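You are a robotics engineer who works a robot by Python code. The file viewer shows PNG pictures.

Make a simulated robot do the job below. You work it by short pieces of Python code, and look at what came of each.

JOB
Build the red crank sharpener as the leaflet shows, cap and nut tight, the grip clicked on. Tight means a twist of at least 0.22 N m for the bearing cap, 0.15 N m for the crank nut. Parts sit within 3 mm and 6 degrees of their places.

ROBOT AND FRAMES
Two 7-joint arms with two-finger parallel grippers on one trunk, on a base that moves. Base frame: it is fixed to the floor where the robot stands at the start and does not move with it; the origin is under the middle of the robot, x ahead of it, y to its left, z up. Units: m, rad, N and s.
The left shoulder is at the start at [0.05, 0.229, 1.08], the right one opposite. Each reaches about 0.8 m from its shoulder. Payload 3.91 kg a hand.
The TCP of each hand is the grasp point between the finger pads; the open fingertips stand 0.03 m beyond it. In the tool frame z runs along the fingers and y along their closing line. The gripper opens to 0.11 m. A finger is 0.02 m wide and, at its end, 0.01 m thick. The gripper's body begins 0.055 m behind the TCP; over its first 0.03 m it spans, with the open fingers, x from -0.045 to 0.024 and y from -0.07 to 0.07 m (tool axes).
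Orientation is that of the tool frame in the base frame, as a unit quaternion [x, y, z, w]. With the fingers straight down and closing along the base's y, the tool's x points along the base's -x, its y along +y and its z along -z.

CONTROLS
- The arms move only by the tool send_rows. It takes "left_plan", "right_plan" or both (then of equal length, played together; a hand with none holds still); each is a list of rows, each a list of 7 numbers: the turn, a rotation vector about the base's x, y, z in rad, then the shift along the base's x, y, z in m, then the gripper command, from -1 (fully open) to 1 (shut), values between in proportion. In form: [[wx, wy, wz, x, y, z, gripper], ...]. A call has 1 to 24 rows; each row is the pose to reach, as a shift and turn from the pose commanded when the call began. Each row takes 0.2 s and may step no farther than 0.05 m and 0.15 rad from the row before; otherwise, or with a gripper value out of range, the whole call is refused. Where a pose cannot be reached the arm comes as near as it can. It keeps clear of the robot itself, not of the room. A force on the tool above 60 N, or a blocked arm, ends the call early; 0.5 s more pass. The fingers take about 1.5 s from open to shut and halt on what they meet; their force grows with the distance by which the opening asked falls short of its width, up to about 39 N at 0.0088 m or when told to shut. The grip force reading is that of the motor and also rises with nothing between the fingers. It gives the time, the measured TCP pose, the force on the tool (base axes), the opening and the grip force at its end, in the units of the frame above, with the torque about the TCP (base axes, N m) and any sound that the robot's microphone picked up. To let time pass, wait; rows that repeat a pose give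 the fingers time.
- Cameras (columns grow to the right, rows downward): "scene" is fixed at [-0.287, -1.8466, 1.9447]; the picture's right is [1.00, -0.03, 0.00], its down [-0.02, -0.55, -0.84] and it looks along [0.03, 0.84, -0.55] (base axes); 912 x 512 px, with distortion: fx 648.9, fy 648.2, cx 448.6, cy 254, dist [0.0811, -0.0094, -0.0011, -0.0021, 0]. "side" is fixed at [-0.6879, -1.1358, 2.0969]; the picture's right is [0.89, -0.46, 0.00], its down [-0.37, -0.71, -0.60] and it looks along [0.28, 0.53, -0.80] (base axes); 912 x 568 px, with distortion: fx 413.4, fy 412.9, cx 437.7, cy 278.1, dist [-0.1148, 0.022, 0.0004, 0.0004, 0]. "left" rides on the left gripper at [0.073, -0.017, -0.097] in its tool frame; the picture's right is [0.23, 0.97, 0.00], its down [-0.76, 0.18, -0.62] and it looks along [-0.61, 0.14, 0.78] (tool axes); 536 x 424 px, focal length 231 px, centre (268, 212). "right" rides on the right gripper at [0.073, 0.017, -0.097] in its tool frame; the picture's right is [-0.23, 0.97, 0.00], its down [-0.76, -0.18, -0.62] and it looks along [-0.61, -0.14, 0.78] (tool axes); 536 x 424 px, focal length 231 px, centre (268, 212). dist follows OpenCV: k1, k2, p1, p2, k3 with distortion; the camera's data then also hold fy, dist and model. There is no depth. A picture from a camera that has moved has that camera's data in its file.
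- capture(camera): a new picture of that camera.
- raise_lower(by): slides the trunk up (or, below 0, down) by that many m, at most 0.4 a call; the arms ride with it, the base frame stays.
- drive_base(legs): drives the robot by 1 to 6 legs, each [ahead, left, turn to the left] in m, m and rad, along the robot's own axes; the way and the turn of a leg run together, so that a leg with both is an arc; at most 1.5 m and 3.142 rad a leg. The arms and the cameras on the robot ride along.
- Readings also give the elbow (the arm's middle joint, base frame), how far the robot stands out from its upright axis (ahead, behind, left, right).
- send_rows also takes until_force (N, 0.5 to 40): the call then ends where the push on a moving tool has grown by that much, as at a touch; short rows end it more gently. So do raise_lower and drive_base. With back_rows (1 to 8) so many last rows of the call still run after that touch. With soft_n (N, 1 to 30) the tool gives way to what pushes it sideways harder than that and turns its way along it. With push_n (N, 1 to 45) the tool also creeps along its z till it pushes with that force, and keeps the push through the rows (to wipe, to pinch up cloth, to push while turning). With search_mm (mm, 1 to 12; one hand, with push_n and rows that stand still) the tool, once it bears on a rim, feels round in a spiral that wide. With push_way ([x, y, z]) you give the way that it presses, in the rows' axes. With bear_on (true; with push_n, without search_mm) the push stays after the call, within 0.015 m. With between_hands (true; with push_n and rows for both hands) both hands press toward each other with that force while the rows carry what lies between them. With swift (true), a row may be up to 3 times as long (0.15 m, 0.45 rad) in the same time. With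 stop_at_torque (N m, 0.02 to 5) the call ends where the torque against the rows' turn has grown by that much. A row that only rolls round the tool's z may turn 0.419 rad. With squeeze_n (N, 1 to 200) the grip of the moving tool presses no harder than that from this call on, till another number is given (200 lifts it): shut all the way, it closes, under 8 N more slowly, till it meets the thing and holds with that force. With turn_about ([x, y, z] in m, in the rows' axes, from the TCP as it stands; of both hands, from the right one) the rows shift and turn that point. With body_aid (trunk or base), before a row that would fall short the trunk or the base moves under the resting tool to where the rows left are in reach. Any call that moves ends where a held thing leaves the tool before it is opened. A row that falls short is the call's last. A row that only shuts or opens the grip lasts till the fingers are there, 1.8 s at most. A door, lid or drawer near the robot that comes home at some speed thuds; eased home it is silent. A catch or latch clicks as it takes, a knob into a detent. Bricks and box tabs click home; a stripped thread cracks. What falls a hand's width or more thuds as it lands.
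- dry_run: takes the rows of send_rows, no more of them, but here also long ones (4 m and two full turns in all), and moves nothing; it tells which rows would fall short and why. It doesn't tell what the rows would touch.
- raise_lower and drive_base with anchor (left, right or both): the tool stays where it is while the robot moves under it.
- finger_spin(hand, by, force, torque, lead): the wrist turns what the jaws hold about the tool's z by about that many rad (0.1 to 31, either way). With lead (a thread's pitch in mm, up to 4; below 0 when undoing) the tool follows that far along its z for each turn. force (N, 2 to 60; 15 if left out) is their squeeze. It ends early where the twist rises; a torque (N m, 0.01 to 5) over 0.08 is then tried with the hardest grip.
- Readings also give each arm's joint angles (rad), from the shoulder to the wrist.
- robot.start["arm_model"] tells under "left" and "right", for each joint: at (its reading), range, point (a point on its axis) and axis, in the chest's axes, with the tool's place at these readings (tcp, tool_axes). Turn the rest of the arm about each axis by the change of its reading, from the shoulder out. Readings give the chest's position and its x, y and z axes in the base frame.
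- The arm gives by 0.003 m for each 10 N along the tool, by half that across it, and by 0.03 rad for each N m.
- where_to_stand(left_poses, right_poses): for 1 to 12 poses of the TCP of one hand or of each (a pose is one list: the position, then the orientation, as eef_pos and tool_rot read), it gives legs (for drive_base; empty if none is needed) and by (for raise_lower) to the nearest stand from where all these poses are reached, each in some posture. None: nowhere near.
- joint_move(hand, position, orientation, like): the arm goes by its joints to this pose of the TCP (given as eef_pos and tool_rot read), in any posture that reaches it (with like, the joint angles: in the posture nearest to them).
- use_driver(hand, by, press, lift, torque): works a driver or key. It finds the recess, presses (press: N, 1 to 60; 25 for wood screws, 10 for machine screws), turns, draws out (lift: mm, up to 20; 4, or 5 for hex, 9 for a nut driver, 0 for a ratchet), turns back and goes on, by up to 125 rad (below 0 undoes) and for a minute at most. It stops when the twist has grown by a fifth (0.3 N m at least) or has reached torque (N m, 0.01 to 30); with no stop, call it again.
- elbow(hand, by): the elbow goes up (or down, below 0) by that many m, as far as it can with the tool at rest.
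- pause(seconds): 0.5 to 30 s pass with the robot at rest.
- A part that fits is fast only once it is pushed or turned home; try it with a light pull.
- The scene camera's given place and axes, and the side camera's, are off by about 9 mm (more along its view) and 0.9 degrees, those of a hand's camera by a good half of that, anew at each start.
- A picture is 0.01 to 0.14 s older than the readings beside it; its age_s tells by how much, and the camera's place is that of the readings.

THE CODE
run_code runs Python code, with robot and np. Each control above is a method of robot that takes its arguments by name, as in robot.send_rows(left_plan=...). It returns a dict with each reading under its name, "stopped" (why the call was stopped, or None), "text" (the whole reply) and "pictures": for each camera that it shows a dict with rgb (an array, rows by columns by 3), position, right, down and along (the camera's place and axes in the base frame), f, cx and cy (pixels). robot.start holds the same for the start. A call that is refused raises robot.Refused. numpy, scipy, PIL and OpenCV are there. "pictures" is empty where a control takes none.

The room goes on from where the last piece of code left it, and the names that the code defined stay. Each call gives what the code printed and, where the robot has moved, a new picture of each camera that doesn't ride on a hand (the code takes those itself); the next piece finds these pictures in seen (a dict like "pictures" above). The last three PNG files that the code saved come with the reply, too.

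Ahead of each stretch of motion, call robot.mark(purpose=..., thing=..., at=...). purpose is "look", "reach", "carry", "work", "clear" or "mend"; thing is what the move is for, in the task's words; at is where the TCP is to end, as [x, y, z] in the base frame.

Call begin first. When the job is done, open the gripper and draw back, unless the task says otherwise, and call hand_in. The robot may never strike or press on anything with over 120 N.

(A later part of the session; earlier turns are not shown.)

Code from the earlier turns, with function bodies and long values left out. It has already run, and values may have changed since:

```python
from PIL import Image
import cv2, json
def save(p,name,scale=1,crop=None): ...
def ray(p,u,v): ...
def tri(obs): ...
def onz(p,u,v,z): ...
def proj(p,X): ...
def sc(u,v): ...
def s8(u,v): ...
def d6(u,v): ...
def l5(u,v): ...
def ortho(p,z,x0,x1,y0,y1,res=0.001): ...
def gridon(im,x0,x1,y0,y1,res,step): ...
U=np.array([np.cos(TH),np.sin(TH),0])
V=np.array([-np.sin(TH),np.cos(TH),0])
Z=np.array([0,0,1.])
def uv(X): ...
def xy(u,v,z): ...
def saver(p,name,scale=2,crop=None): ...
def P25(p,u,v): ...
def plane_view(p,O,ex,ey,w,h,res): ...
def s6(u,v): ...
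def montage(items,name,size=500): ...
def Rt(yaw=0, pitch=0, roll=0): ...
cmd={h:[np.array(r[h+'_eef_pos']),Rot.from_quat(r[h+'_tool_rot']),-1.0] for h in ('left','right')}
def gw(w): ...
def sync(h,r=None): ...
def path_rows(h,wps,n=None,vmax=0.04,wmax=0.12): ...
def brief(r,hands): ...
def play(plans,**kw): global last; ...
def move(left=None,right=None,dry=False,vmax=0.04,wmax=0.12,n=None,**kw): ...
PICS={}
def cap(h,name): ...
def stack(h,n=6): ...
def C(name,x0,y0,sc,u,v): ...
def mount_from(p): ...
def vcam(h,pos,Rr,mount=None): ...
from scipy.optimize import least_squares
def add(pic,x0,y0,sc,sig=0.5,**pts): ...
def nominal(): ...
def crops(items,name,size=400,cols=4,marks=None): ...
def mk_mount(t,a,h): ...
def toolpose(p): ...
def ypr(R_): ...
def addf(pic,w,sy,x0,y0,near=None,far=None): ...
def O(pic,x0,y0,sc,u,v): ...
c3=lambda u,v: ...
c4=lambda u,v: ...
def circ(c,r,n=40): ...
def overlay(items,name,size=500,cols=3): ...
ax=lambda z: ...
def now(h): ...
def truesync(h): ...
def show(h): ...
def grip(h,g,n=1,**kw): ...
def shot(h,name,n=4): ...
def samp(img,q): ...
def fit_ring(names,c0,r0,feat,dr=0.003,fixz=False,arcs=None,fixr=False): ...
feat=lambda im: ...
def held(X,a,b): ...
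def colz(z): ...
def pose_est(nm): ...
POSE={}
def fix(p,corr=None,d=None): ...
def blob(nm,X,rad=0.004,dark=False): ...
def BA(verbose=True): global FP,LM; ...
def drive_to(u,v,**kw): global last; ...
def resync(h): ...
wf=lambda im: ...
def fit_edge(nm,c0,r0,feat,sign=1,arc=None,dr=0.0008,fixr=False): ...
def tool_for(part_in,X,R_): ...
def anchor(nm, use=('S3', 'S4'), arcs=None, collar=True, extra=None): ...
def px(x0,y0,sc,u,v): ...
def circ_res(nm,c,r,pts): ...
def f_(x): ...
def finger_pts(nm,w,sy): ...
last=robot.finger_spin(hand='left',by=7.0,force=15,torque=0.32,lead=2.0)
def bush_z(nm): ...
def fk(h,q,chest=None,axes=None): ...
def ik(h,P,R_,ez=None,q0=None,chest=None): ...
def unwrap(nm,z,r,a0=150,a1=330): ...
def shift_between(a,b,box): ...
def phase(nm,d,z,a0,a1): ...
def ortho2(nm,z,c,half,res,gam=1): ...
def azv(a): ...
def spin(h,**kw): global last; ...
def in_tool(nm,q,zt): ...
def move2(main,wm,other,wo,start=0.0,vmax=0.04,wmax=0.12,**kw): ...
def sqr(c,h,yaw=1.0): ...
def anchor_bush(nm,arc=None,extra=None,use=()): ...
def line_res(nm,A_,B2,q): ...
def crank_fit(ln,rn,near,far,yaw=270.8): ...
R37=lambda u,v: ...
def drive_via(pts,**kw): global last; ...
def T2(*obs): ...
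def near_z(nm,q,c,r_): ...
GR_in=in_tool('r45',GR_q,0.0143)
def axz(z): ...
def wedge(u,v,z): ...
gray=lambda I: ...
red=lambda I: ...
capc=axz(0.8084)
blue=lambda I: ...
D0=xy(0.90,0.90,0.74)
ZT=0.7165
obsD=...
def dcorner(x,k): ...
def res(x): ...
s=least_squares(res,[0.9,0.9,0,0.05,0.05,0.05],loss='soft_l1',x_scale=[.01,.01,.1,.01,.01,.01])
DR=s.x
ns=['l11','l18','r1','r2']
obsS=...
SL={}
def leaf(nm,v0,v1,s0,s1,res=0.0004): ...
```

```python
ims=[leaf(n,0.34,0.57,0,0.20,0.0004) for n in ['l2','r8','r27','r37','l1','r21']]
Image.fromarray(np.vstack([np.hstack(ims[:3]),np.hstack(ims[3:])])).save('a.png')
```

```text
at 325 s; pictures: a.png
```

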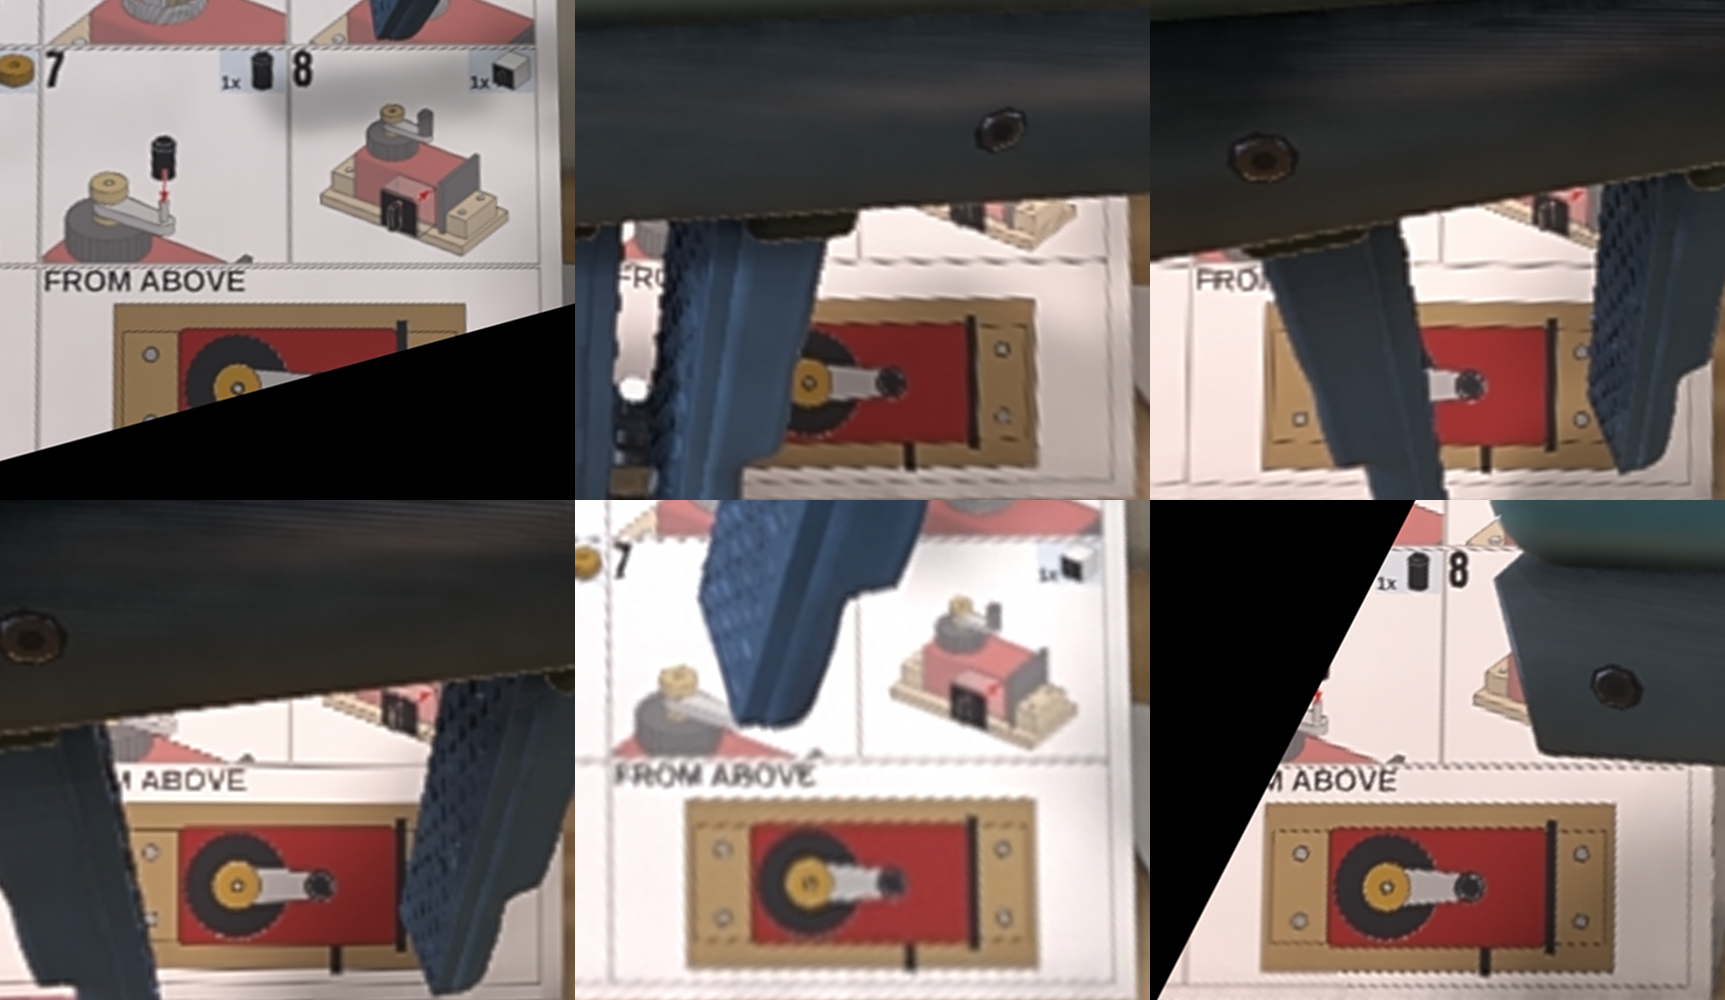

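```python
anchor('l53',use=('S3',),collar=False,extra=[(xy(0.7269,0.5693,0.8352),px(192,115,600/140,296,341),0.3)])
POSE['r53']=POSE['r49']
q=proj(fix('l53'),xy(0.727,0.5245,0.83))[0]
crops([('l53',*q,30),('r53',302,160,30),('l53',225,150,100)],'a.png',size=600,cols=3)
sc=seen['scene']; 
Image.fromarray(sc['rgb']).crop((520,60,760,380)).resize((960,1280),Image.LANCZOS).save('b.png')
print(proj(sc,np.array([xy(0.464,0.4,0.7165),xy(0.464,0.6,0.7165),xy(0.464,1.183,0.7165),xy(0.464,0.,0.7165)])))
```

```text
l53 anchored on 2 shift [ 0.0002  0.0002 -0.0005] res [ 0.2  2.1 -0.1 -1.5]
[[660.7597 222.0263]
 [662.9468 197.6281]
 [668.195  140.8559]
 [655.5789 281.8029]]
at 325 s; pictures: a.png, b.png
```

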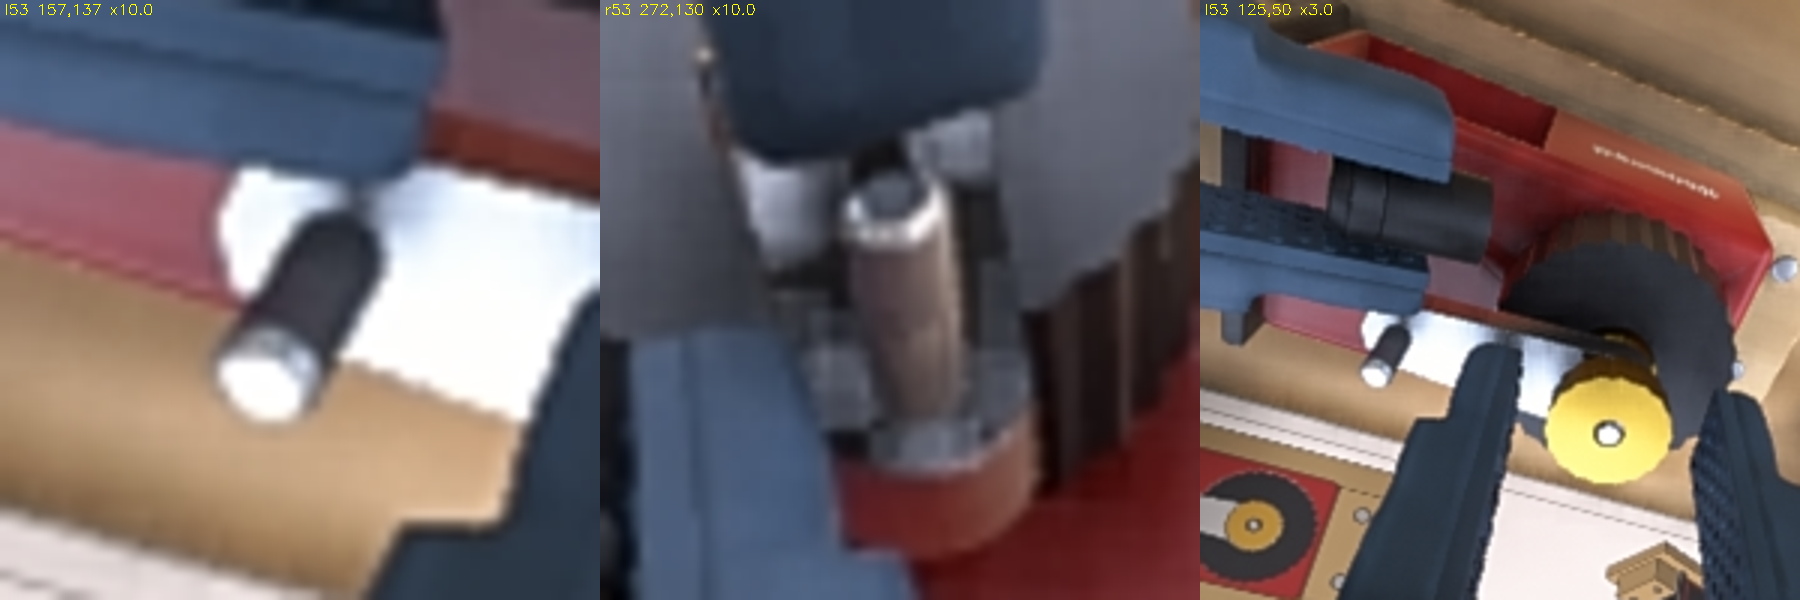

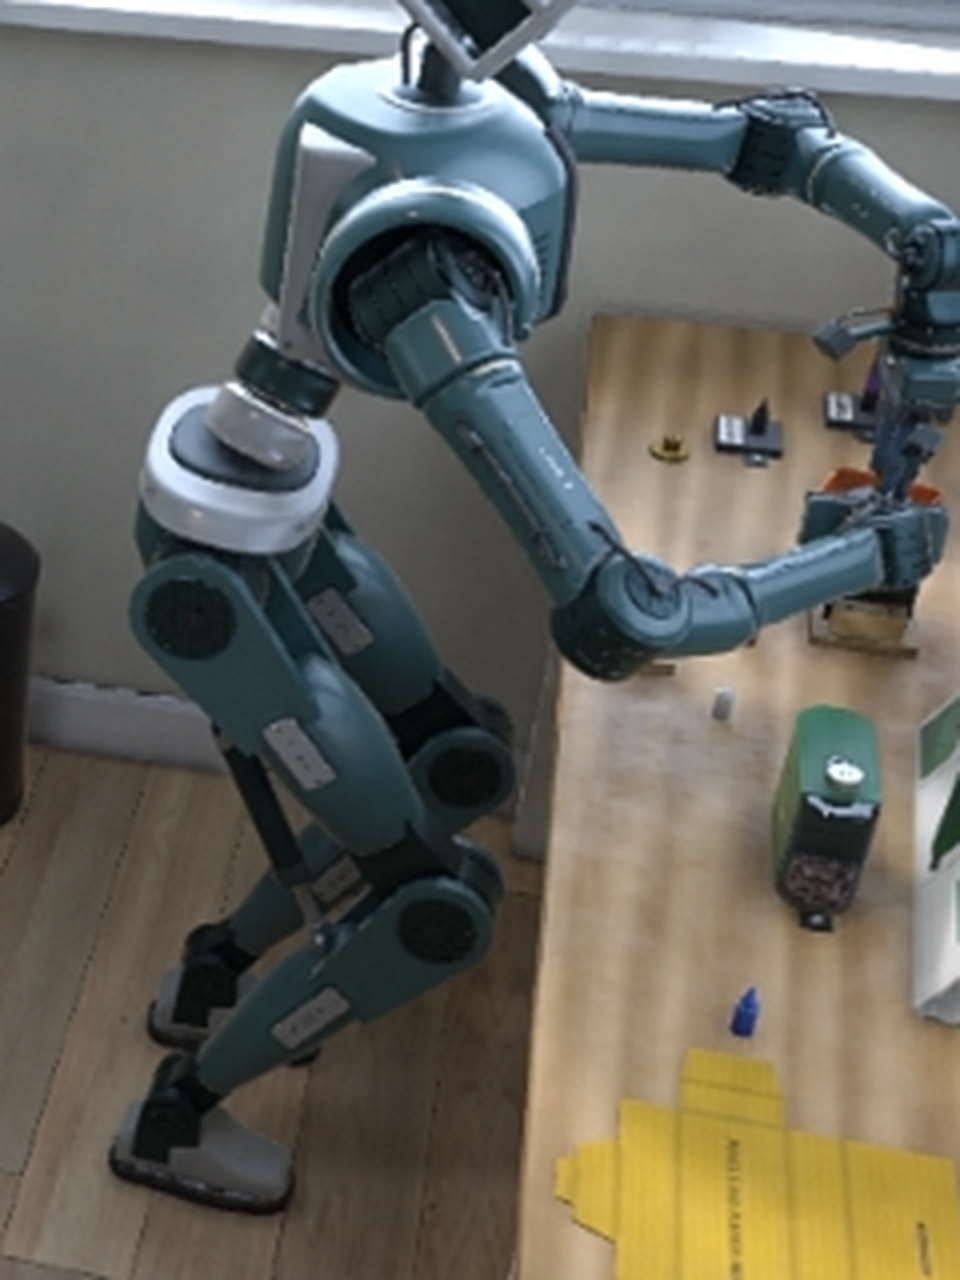

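```python
def onv(p,u,v,vv):
    o,d=ray(p,u,v); return uv(o+d*((vv-uv(o)[1])/(d@V)))
for nm,(a,b) in dict(hipfront=(262,590),t1=(300,655),t2=(345,680),t3=(385,725),t4=(412,790),knee=(503,890),toe=(293,1185),waist=(335,480),chest=(578,220)).items():
    print(nm,onv(sc,520+a/4,60+b/4,0.385 if nm not in('waist','chest') else 0.5).round(3))
print('edge',onv(sc,520+560/4,60+650/4,0.40).round(3))
PT,e=tri([O('l53',157,137,10,265,380),O('r53',272,130,10,294,200)]); print('pin top',uv(PT),e)
PB,e=tri([O('l53',157,137,10,337,245),O('r53',272,130,10,322,392)]); print('pin base',uv(PB),e)
```

```text
hipfront [0.187 0.385 0.741]
t1 [0.231 0.385 0.677]
t2 [0.276 0.385 0.657]
t3 [0.319 0.385 0.614]
t4 [0.354 0.385 0.546]
knee [0.455 0.385 0.448]
toe [0.303 0.385 0.02 ]
waist [0.234 0.5   0.809]
chest [0.407 0.5   1.088]
edge [0.462 0.4   0.714]
pin top [0.7275 0.5242 0.838 ] [4.075896146368705e-05, 4.0758961463561766e-05]
pin base [0.7276 0.5241 0.8219] [0.00018748081659596558, 0.0001874808165958436]
at 325 s; pictures: none, as the robot has not moved
```

```python
qr=fix('r53')
def ring_tool(q,c,r,ax=(0,0,1),n=36):
    a=np.linspace(0,2*np.pi,n,endpoint=False); ax=np.array(ax,float); ax/=np.linalg.norm(ax); e1=np.cross([0,1,0],ax); e1/=np.linalg.norm(e1); e2=np.cross(ax,e1)
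    return q['P']+q['R'].apply(np.asarray(c)+r*(np.cos(a)[:,None]*e1+np.sin(a)[:,None]*e2))
rings=[ring_tool(qr,GR_in,0.0065),ring_tool(qr,GR_in+[0,0,0.003],0.0085),ring_tool(qr,GR_in+[0,0,0.025],0.008)]
cg=qr['P']+qr['R'].apply(GR_in+[0,0,0.012])
overlay([('l53',cg,38,rings),('r53',cg,32,rings)],'a.png',size=850,cols=2)
```

```text
at 325 s; pictures: a.png
```

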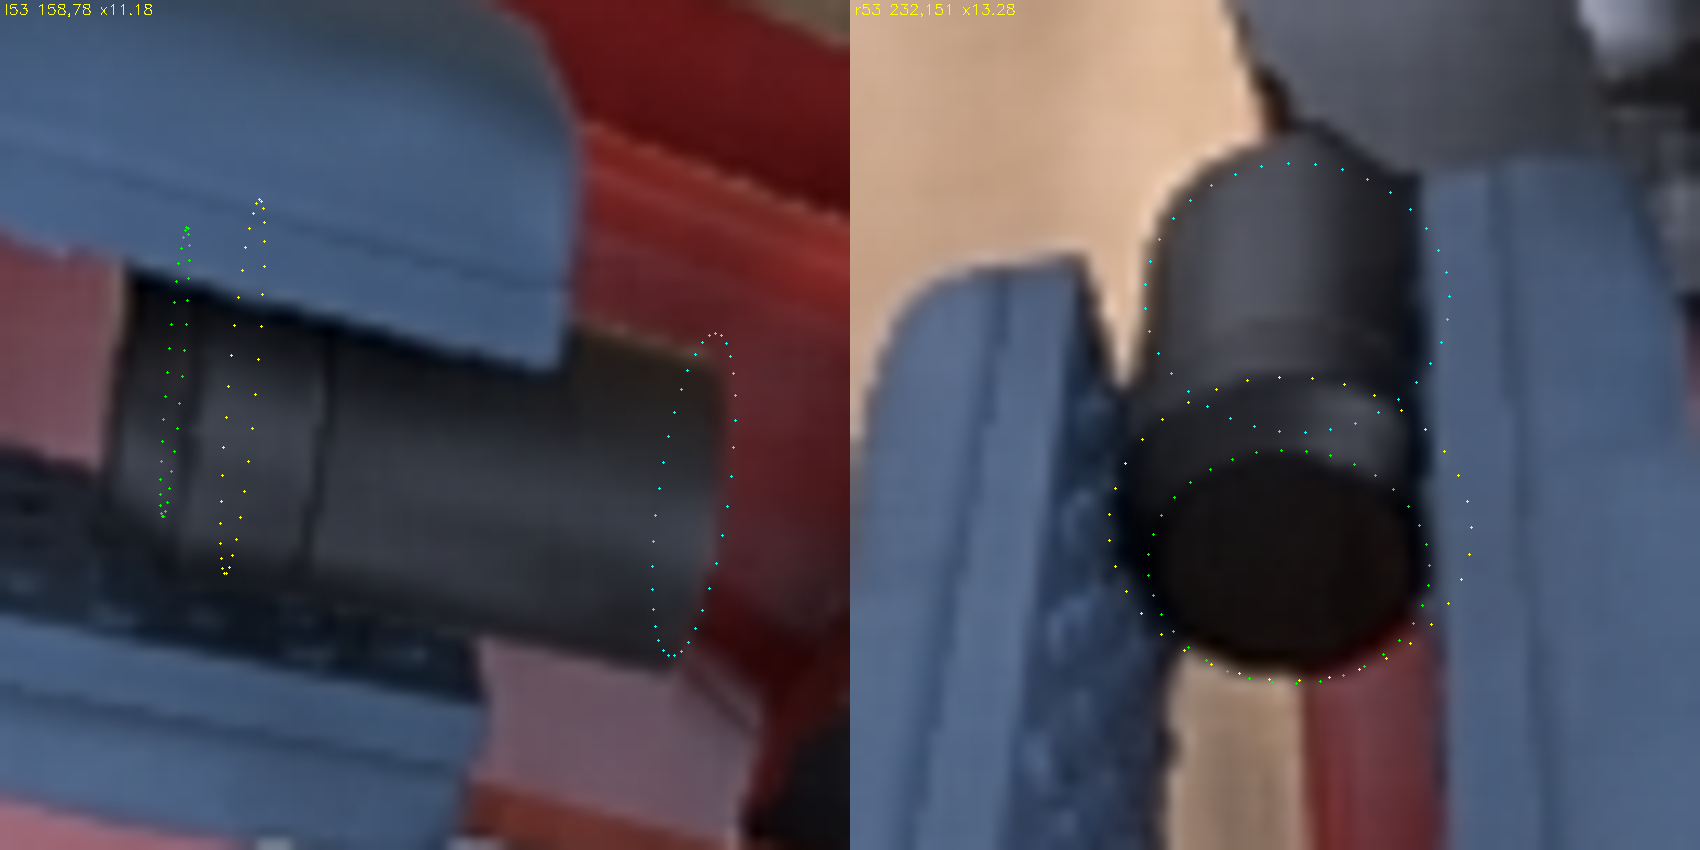

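```python
GB=np.array([0.0013,0.0001,0.039])
RV=Rt(-90,0)
def gpose(u,v,z,p): R_=Rt(-90,p); return (xy(u,v,z)-R_.apply(GB),R_,1.0)
print(uv(cmd['right'][0]+cmd['right'][1].apply(GB)), cmd['left'][2], uv(cmd['left'][0]))
wr=[gpose(0.698,0.529,0.835,-63),gpose(0.704,0.524,0.854,-42),gpose(0.7275,0.5242,0.853,0)]
pl=cmd['left'][0]
wl=[(pl+0.03*Z,cmd['left'][1],cmd['left'][2]),(xy(0.745,0.66,0.915),Rt(18),gw(0.034)),(xy(0.80,0.82,0.905),Rt(42.6),gw(0.03))]
move(left=wl,dry=True); move(right=wr,dry=True)
ql_=path_rows('left',wl); qr_=path_rows('right',wr); print(len(ql_),len(qr_))
print(ik('left',wl[-1][0],wl[-1][1],ez=1.04))
print(np.round([uv(cmd['left'][0]+q[3:6]) for q in ql_],3))
```

```text
[0.7016 0.535  0.817 ] 0.3218181818181818 [0.7257 0.5692 0.8585]
10 rows: every row is in reach
14 rows: right hand would fall short: row 9, 10, 11, 12, 13, 14 (row 9: the arm would meet the other arm; short by 0.006 m and 0.14 rad; the last pose is in reach with the trunk moved by -0.25 m; with body_aid the robot looks for a place from which the rows are in reach)
10 14
(array([ 1.3589,  0.7905, -1.1689,  1.3036, -1.7838,  1.7693, -1.9313]), array([0.5278, 0.9352, 1.04  ]), np.float64(9.618964890564131e-08))
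[[0.726 0.569 0.879]
 [0.726 0.573 0.895]
 [0.732 0.6   0.907]
 [0.741 0.643 0.914]
 [0.751 0.68  0.915]
 [0.761 0.715 0.915]
 [0.772 0.749 0.913]
 [0.783 0.779 0.911]
 [0.793 0.803 0.908]
 [0.8   0.82  0.905]]
at 325 s; pictures: scene, side
```

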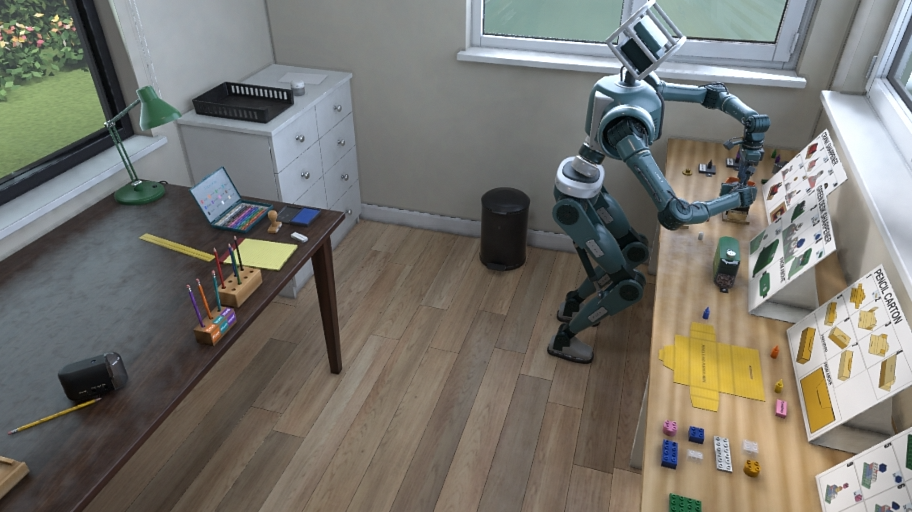

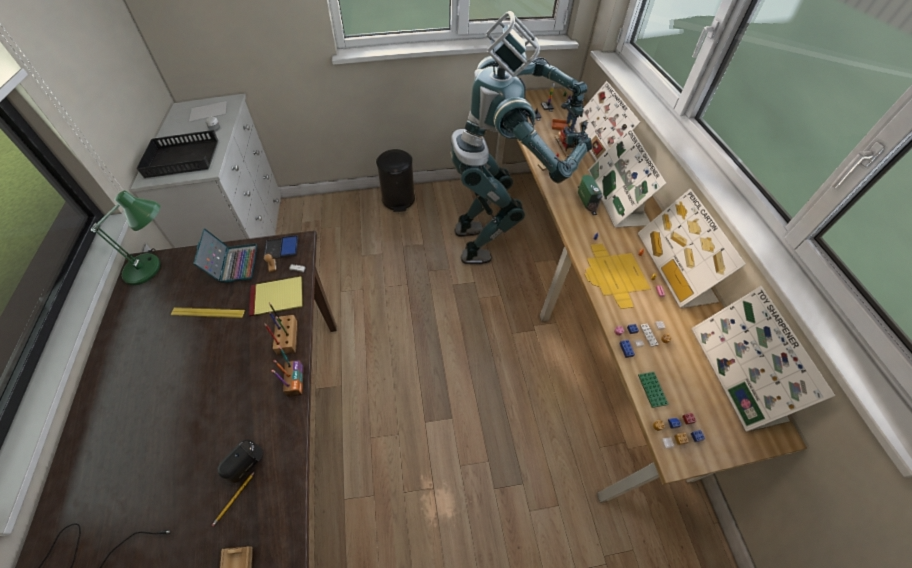

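```python
z=np.r_[np.zeros(6),1.0]
qr2=np.vstack([[z]*3+list(qr_)]); n=len(qr2); ql2=np.vstack([list(ql_)+[ql_[-1]]*(n-len(ql_))])
d=robot.dry_run(left_plan=ql2.tolist(),right_plan=qr2.tolist()); print(d['text'])
if 'every row' in d['text']:
    robot.mark(purpose='carry',thing='grip',at=[float(x) for x in wr[-1][0]])
    r=play({'left':ql2,'right':qr2})
    shot('left','l54'); shot('right','r54')
    saver(PICS['l54'],'a.png'); saver(PICS['r54'],'b.png')
    print(uv(np.array(last['left_elbow'])),uv(np.array(last['right_elbow'])))
```

```text
every row is in reach
left uvz [0.8005 0.8199 0.9054] yaw,pitch,roll [42.2  0.1 -0.1] F [ 0.7  0.5 -0.6] M [ 0.01  0.01 -0.03] w 0.0303 gf 0.1 q [1.503, 0.82, -1.407, 1.304, -1.646, 1.667, -1.927]
right uvz [0.7275 0.5243 0.8919] yaw,pitch,roll [-89.9  -0.    0.2] F [-0.6  0.4  0.7] M [-0.05  0.02 -0.01] w 0.0149 gf 38.9 q [1.6, 0.134, -1.604, 1.365, -1.538, 1.548, -0.349]
stopped: None t 328.4 chest [0.2481 0.5005 1.081 ]
left joints allow a turn about the tool's z of: [1.047, -4.887]
right joints allow a turn about the tool's z of: [3.316, -2.618]
stops so far: 1
[0.5272 0.944  1.0676] [0.6073 0.2469 1.088 ]
at 328 s; pictures: scene, side, a.png, b.png
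```

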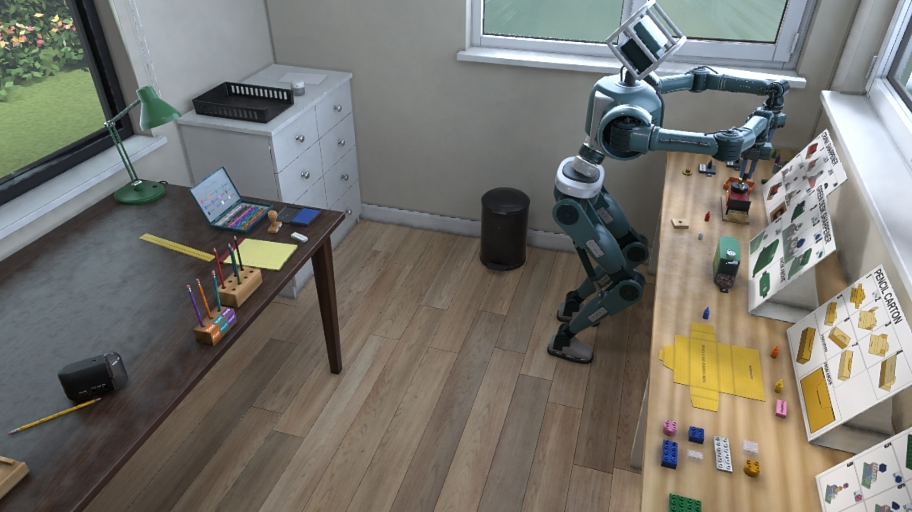

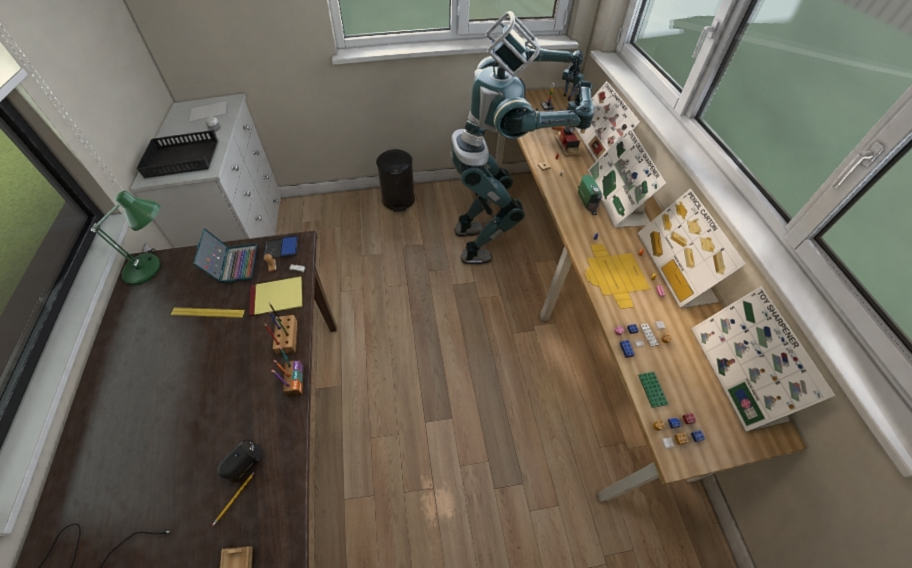

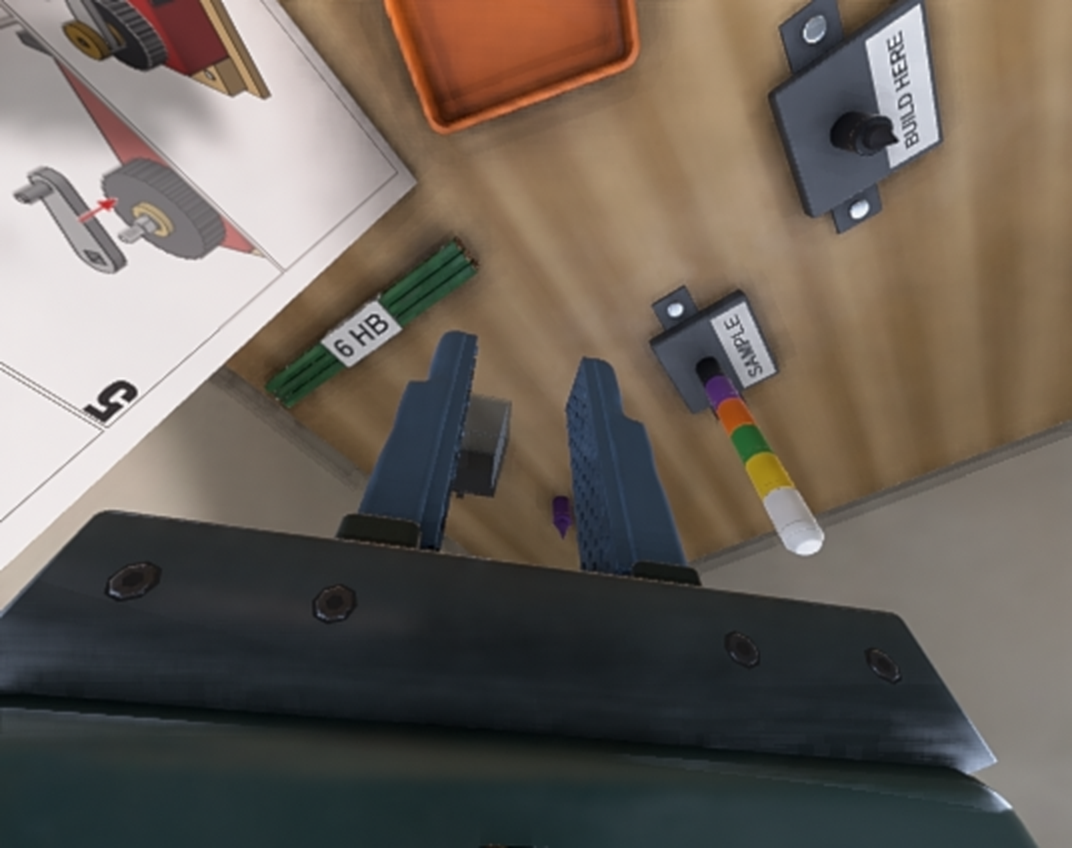

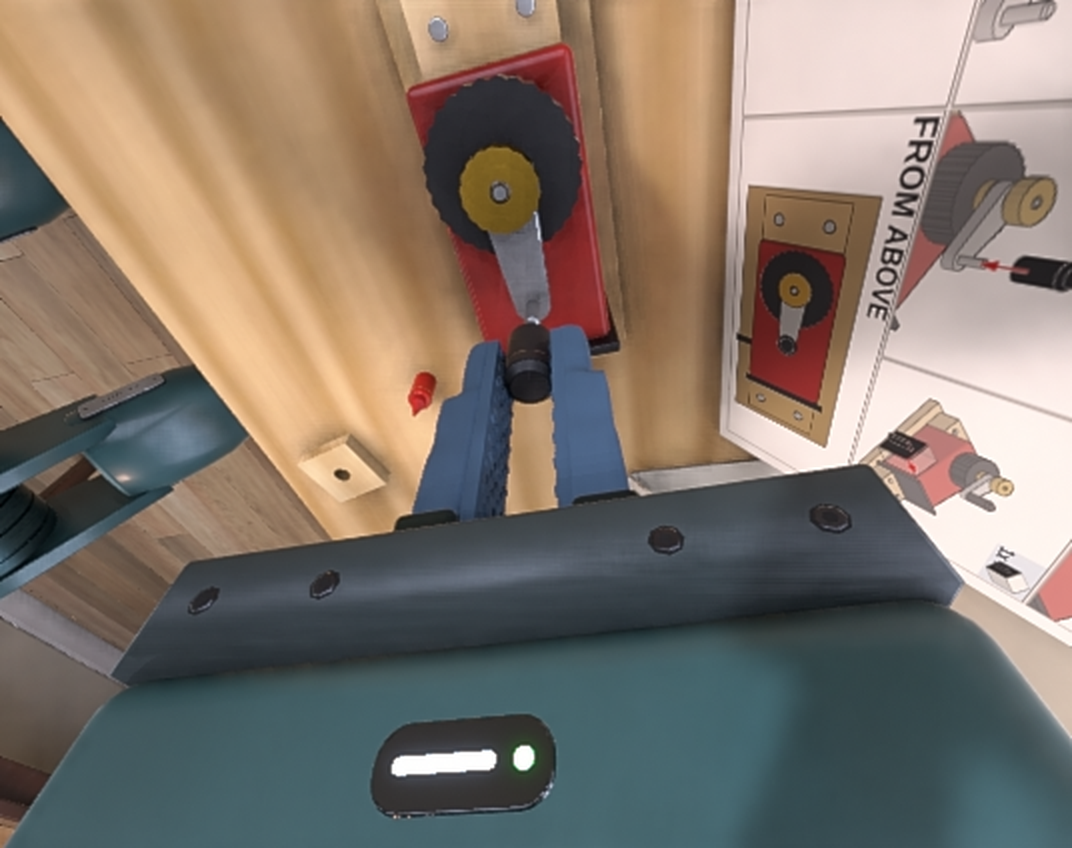

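```python
POSE.pop('r54',None)
anchor('r54',use=('S3',),collar=False,extra=[(xy(0.7269,0.5694,0.8355),px(0,0,2,500,192),0.3)])
q=fix('r54'); G=q['P']+q['R'].apply(GB); print('grip bottom',uv(G),'pin',uv(PT))
overlay([('r54',PT,32,[circ(PT,0.00275,20),circ(PB,0.00275,20),circ(PB,0.0065),circ(G,0.008),ring_tool(q,[GB[0],GB[1],0.0115],0.0062)]),('r54',xy(0.7269,0.5694,0.8355),45,[circ(xy(0.7269,0.5694,0.8352),0.0125),circ(capc,0.0285,60)])],'a.png',size=850,cols=2)
```

```text
r54 anchored on 2 shift [-0.0008 -0.0007  0.0006] res [ 0.7 -1.  -0.9  1.3]
grip bottom [0.727  0.5245 0.8535] pin [0.7275 0.5242 0.838 ]
at 328 s; pictures: a.png
```

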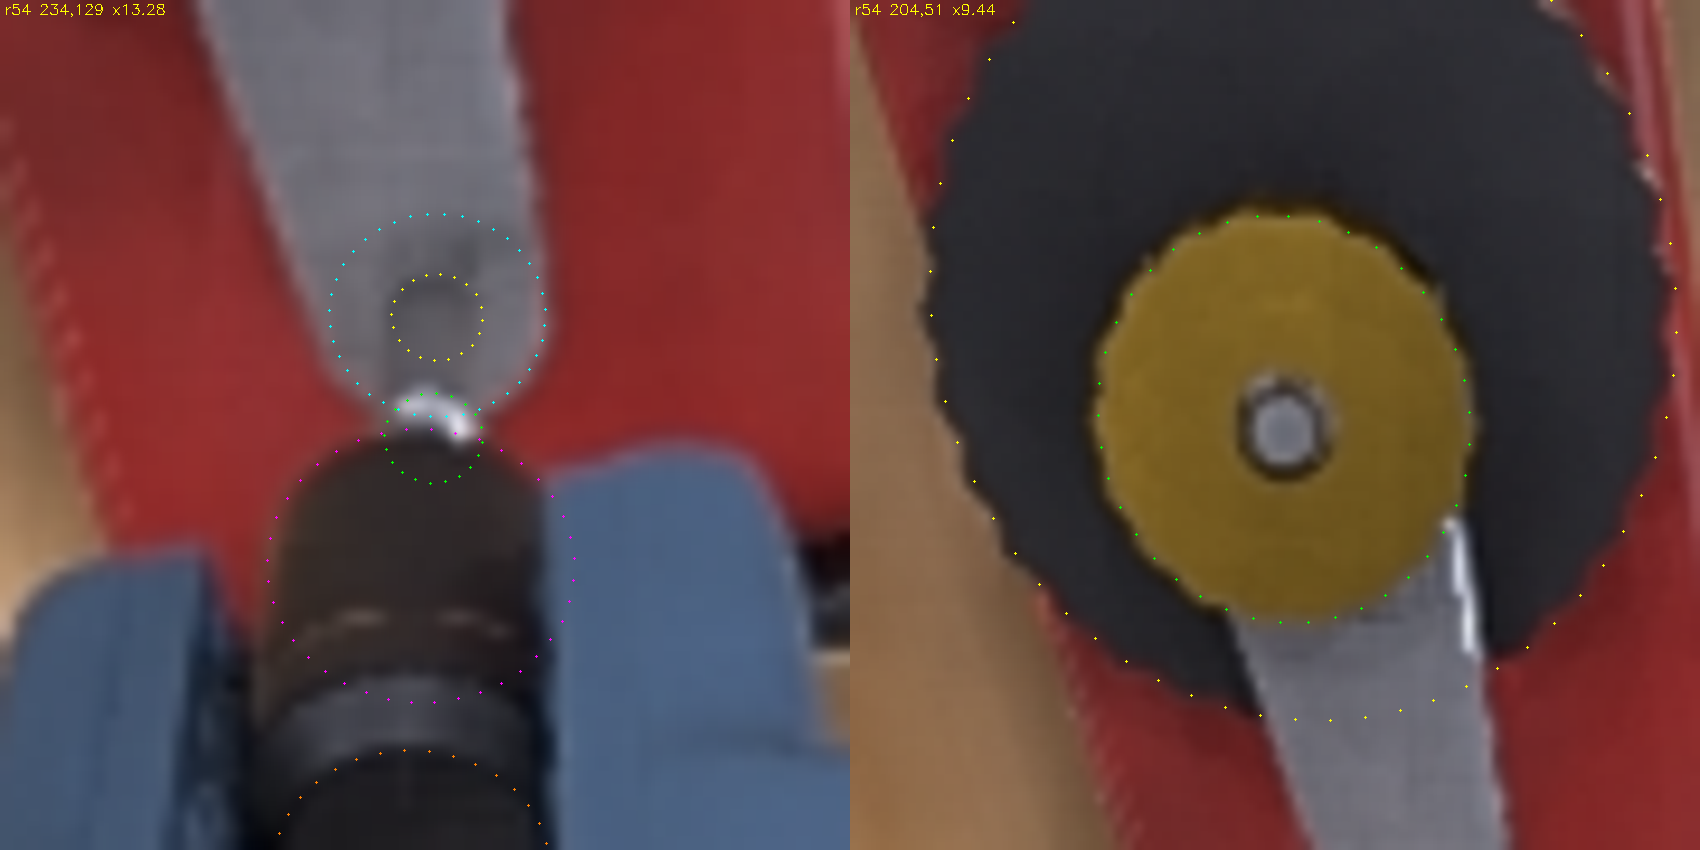

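```python
p0=cmd['right'][0].copy()
robot.mark(purpose='carry',thing='grip',at=[float(x) for x in p0-0.031*Z])
rows=[np.r_[0,0,0,0.0004*U-0.0002*V-z*Z,1.0] for z in np.r_[0.004,0.009,0.013,np.arange(0.015,0.0345,0.002)]]
r=play({'right':np.array(rows)},until_force=4.0)
print(r['text'][:260], r.get('sound'))
shot('right','r55'); q=fix('r55'); print('grip bottom',uv(q['P']+q['R'].apply(GB)))
crops([('r55',262,170,50)],'a.png',size=800,cols=1)
```

```text
right uvz [0.7287 0.5237 0.8623] yaw,pitch,roll [-89.9  -0.2  -0. ] F [ 0.4 -0.2  0. ] M [-0.03  0.02  0.04] w 0.0149 gf 39.1 q [1.553, 0.133, -1.635, 1.358, -1.574, 1.499, -0.354]
stopped: stopped in row 13 (right hand): the force on the tool changed by as much as was asked; the commanded pose now lies on the row's line, as far along as the tool got t 331.6 chest [0.248  0.5002 1.081 ]
right joints allow a turn about the tool's z of: [3.316, -2.618]
heard: snap
stops so far: 1
stopped in row 13 (right hand): the force on the tool changed by as much as was asked; the commanded pose now lies on the row's line, as far along as the tool got
clock: 331.6
left_eef_pos: [1.0269, 0.508, 0.9054]
left_tool_rot: [-0.198, 0.98, -0.001, 0.001]
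left_ft_force: [0.6, -0.3, -0.4]
left_moment: [-0.01, 0.0, -0.01]
left_gripper_width: 0.0303
left_gripper_force: 0.1
left_joint angles: [1.503, 0.82, -1.407, 1.304, None
grip bottom [0.728  0.5243 0.8233]
at 332 s; pictures: scene, side, a.png
```

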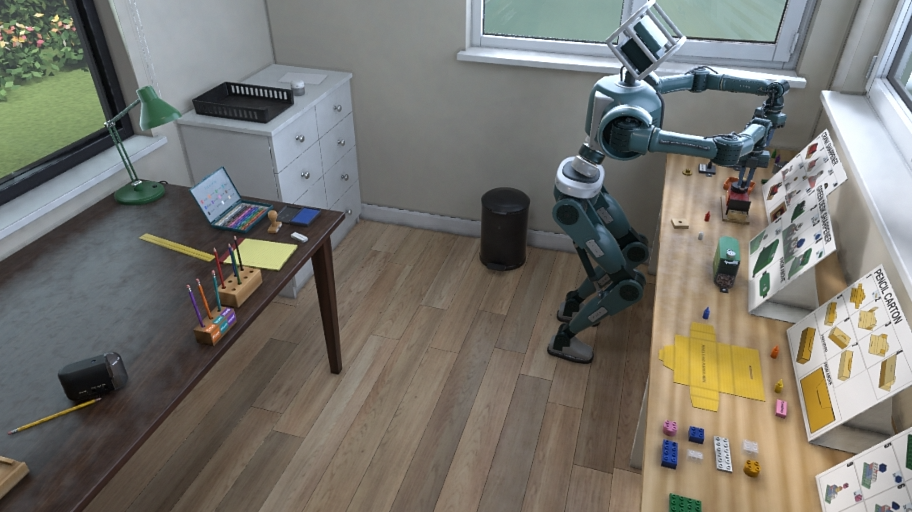

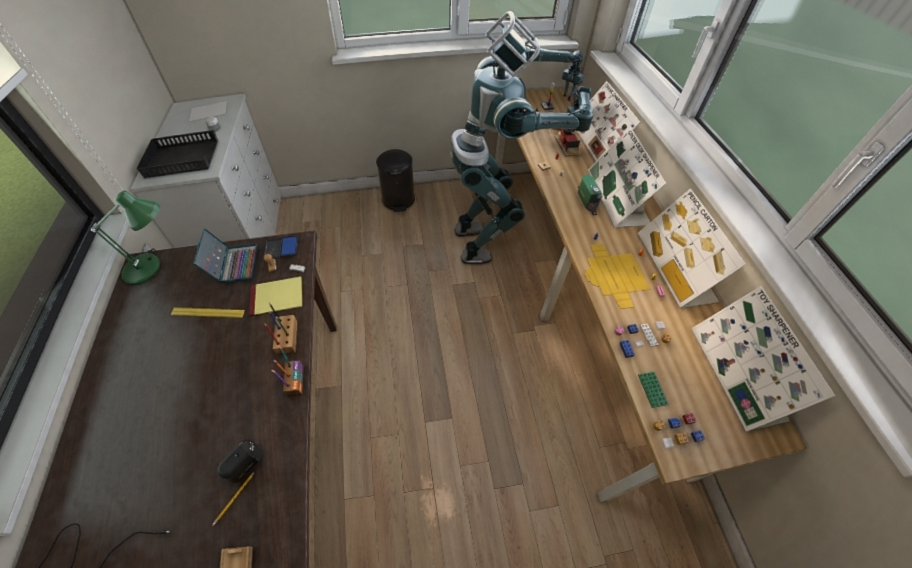

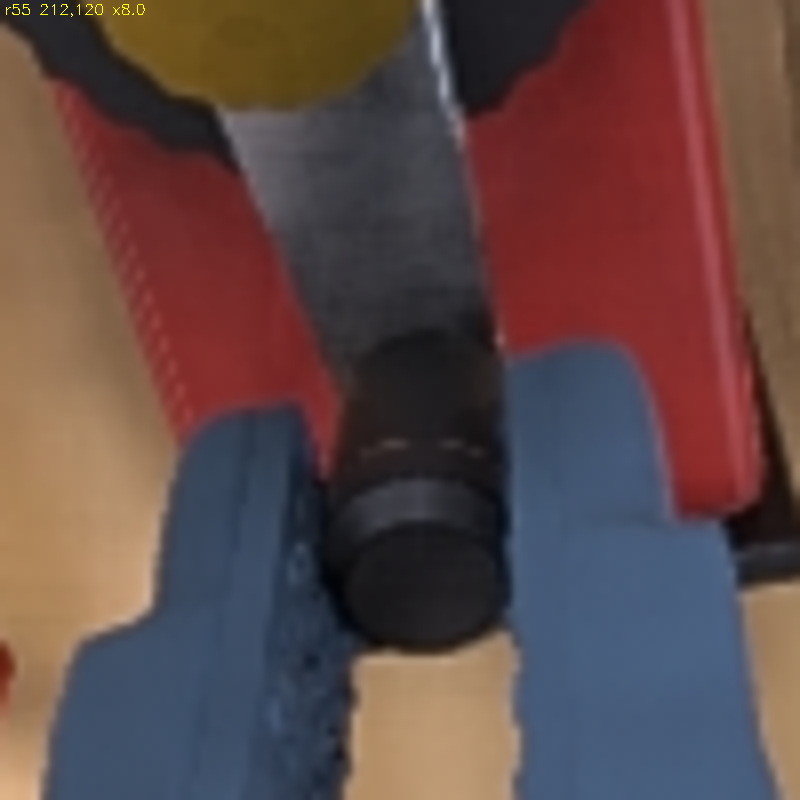

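```python
robot.mark(purpose='work',thing='grip',at=[float(x) for x in cmd['right'][0]])
r=play({'right':np.array([[0,0,0,0,0,-z,1.0] for z in (0.002,0.004,0.005,0.005)])})
r=play({'right':np.array([[0,0,0,0,0,z,1.0] for z in (0.003,0.006,0.0075,0.0075,0.0075)])})
shot('right','r56'); q=fix('r56'); print('grip bottom',uv(q['P']+q['R'].apply(GB)))
crops([('r55',262,150,80),('r56',262,150,80)],'a.png',size=800,cols=2)
```

```text
right uvz [0.7286 0.5235 0.8622] yaw,pitch,roll [-89.7  -0.3   0. ] F [-0.1 -2.2  9.3] M [-0.02  0.15  0.03] w 0.0149 gf 38.9 q [1.552, 0.133, -1.635, 1.356, -1.576, 1.497, -0.356]
stopped: None t 332.5 chest [0.2474 0.5001 1.0812]
right joints allow a turn about the tool's z of: [3.316, -2.618]
stops so far: 1
right uvz [0.7273 0.5235 0.8634] yaw,pitch,roll [-89.8  -0.    0. ] F [ 0.8  0.5 -3.4] M [-0.07  0.06 -0.01] w 0.0149 gf 39.1 q [1.555, 0.133, -1.634, 1.36, -1.573, 1.503, -0.351]
stopped: None t 333.6 chest [0.2481 0.5003 1.081 ]
right joints allow a turn about the tool's z of: [3.316, -2.618]
stops so far: 1
grip bottom [0.7277 0.5247 0.8246]
at 334 s; pictures: scene, side, a.png
```

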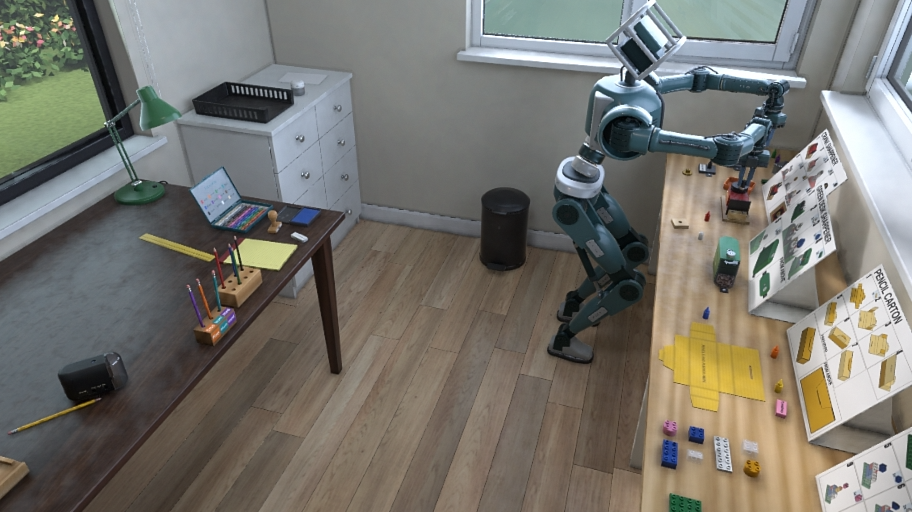

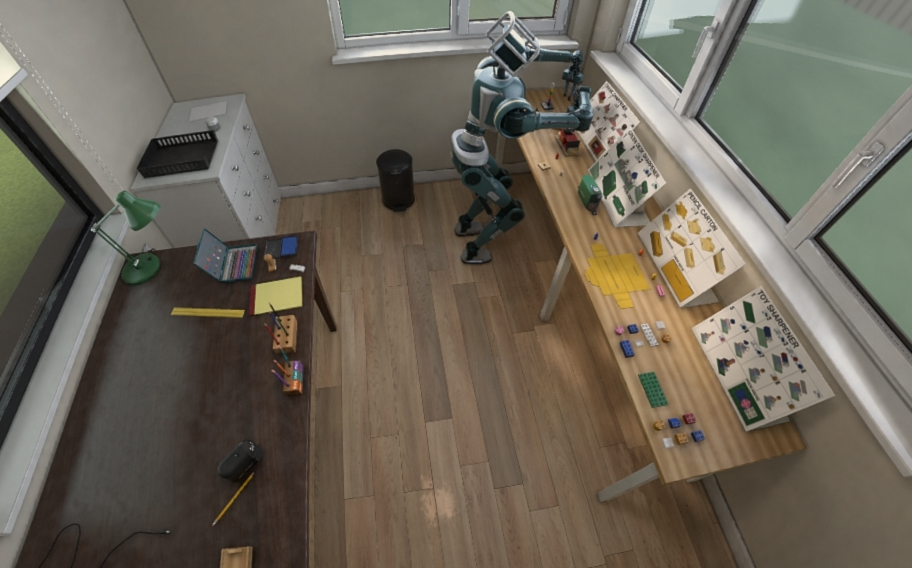

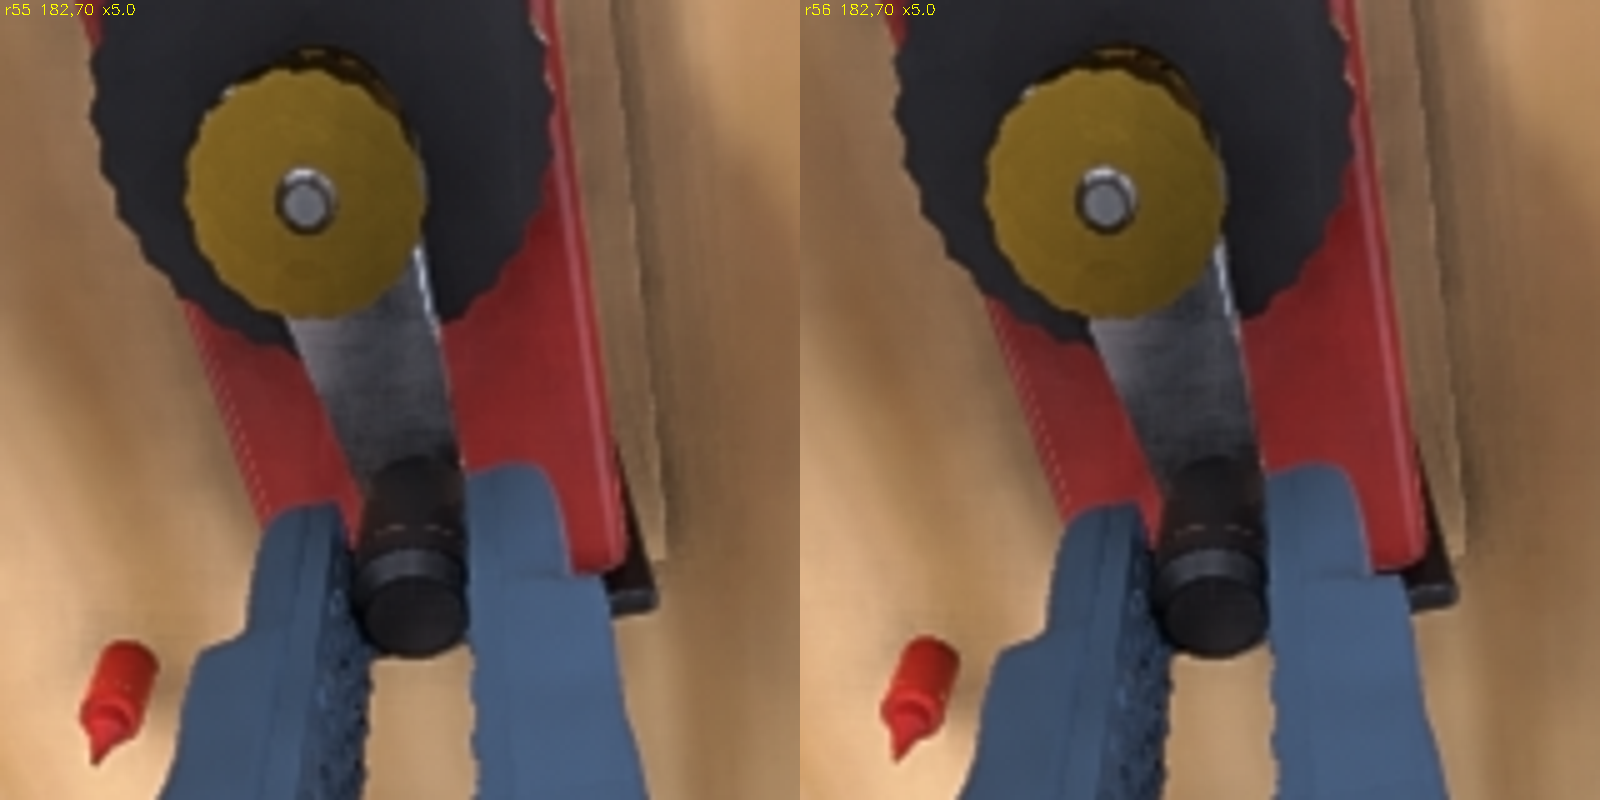

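```python
p=fix('l54')
for a,b in [(222,372),(300,440),(360,488),(700,565),(1060,428)]: print('table edge',uv(onz(p,a/2,b/2,ZT)).round(3))
sd=seen['side']; sc=seen['scene']
Image.fromarray(sc['rgb']).crop((712,40,912,240)).resize((900,900),Image.LANCZOS).save('a.png')
Image.fromarray(sd['rgb']).crop((530,20,690,180)).resize((900,900),Image.LANCZOS).save('b.png')
RR=Rt(-108,-75); PR=xy(0.57,0.32,0.85)
print(ik('right',PR,RR,ez=0.92,q0=[0.785,0.688,-1.08,1.665,-1.016,0.787,-1.267]))
```

```text
table edge [1.038 0.774 0.716]
table edge [1.045 0.847 0.716]
table edge [1.048 0.912 0.716]
table edge [0.849 1.191 0.716]
table edge [0.546 1.183 0.716]
(array([-0.4213,  0.9991,  0.009 ,  2.2126, -1.0429,  0.7653, -1.3296]), array([0.2455, 0.0105, 0.92  ]), np.float64(6.582305975277379e-07))
at 334 s; pictures: a.png, b.png
```

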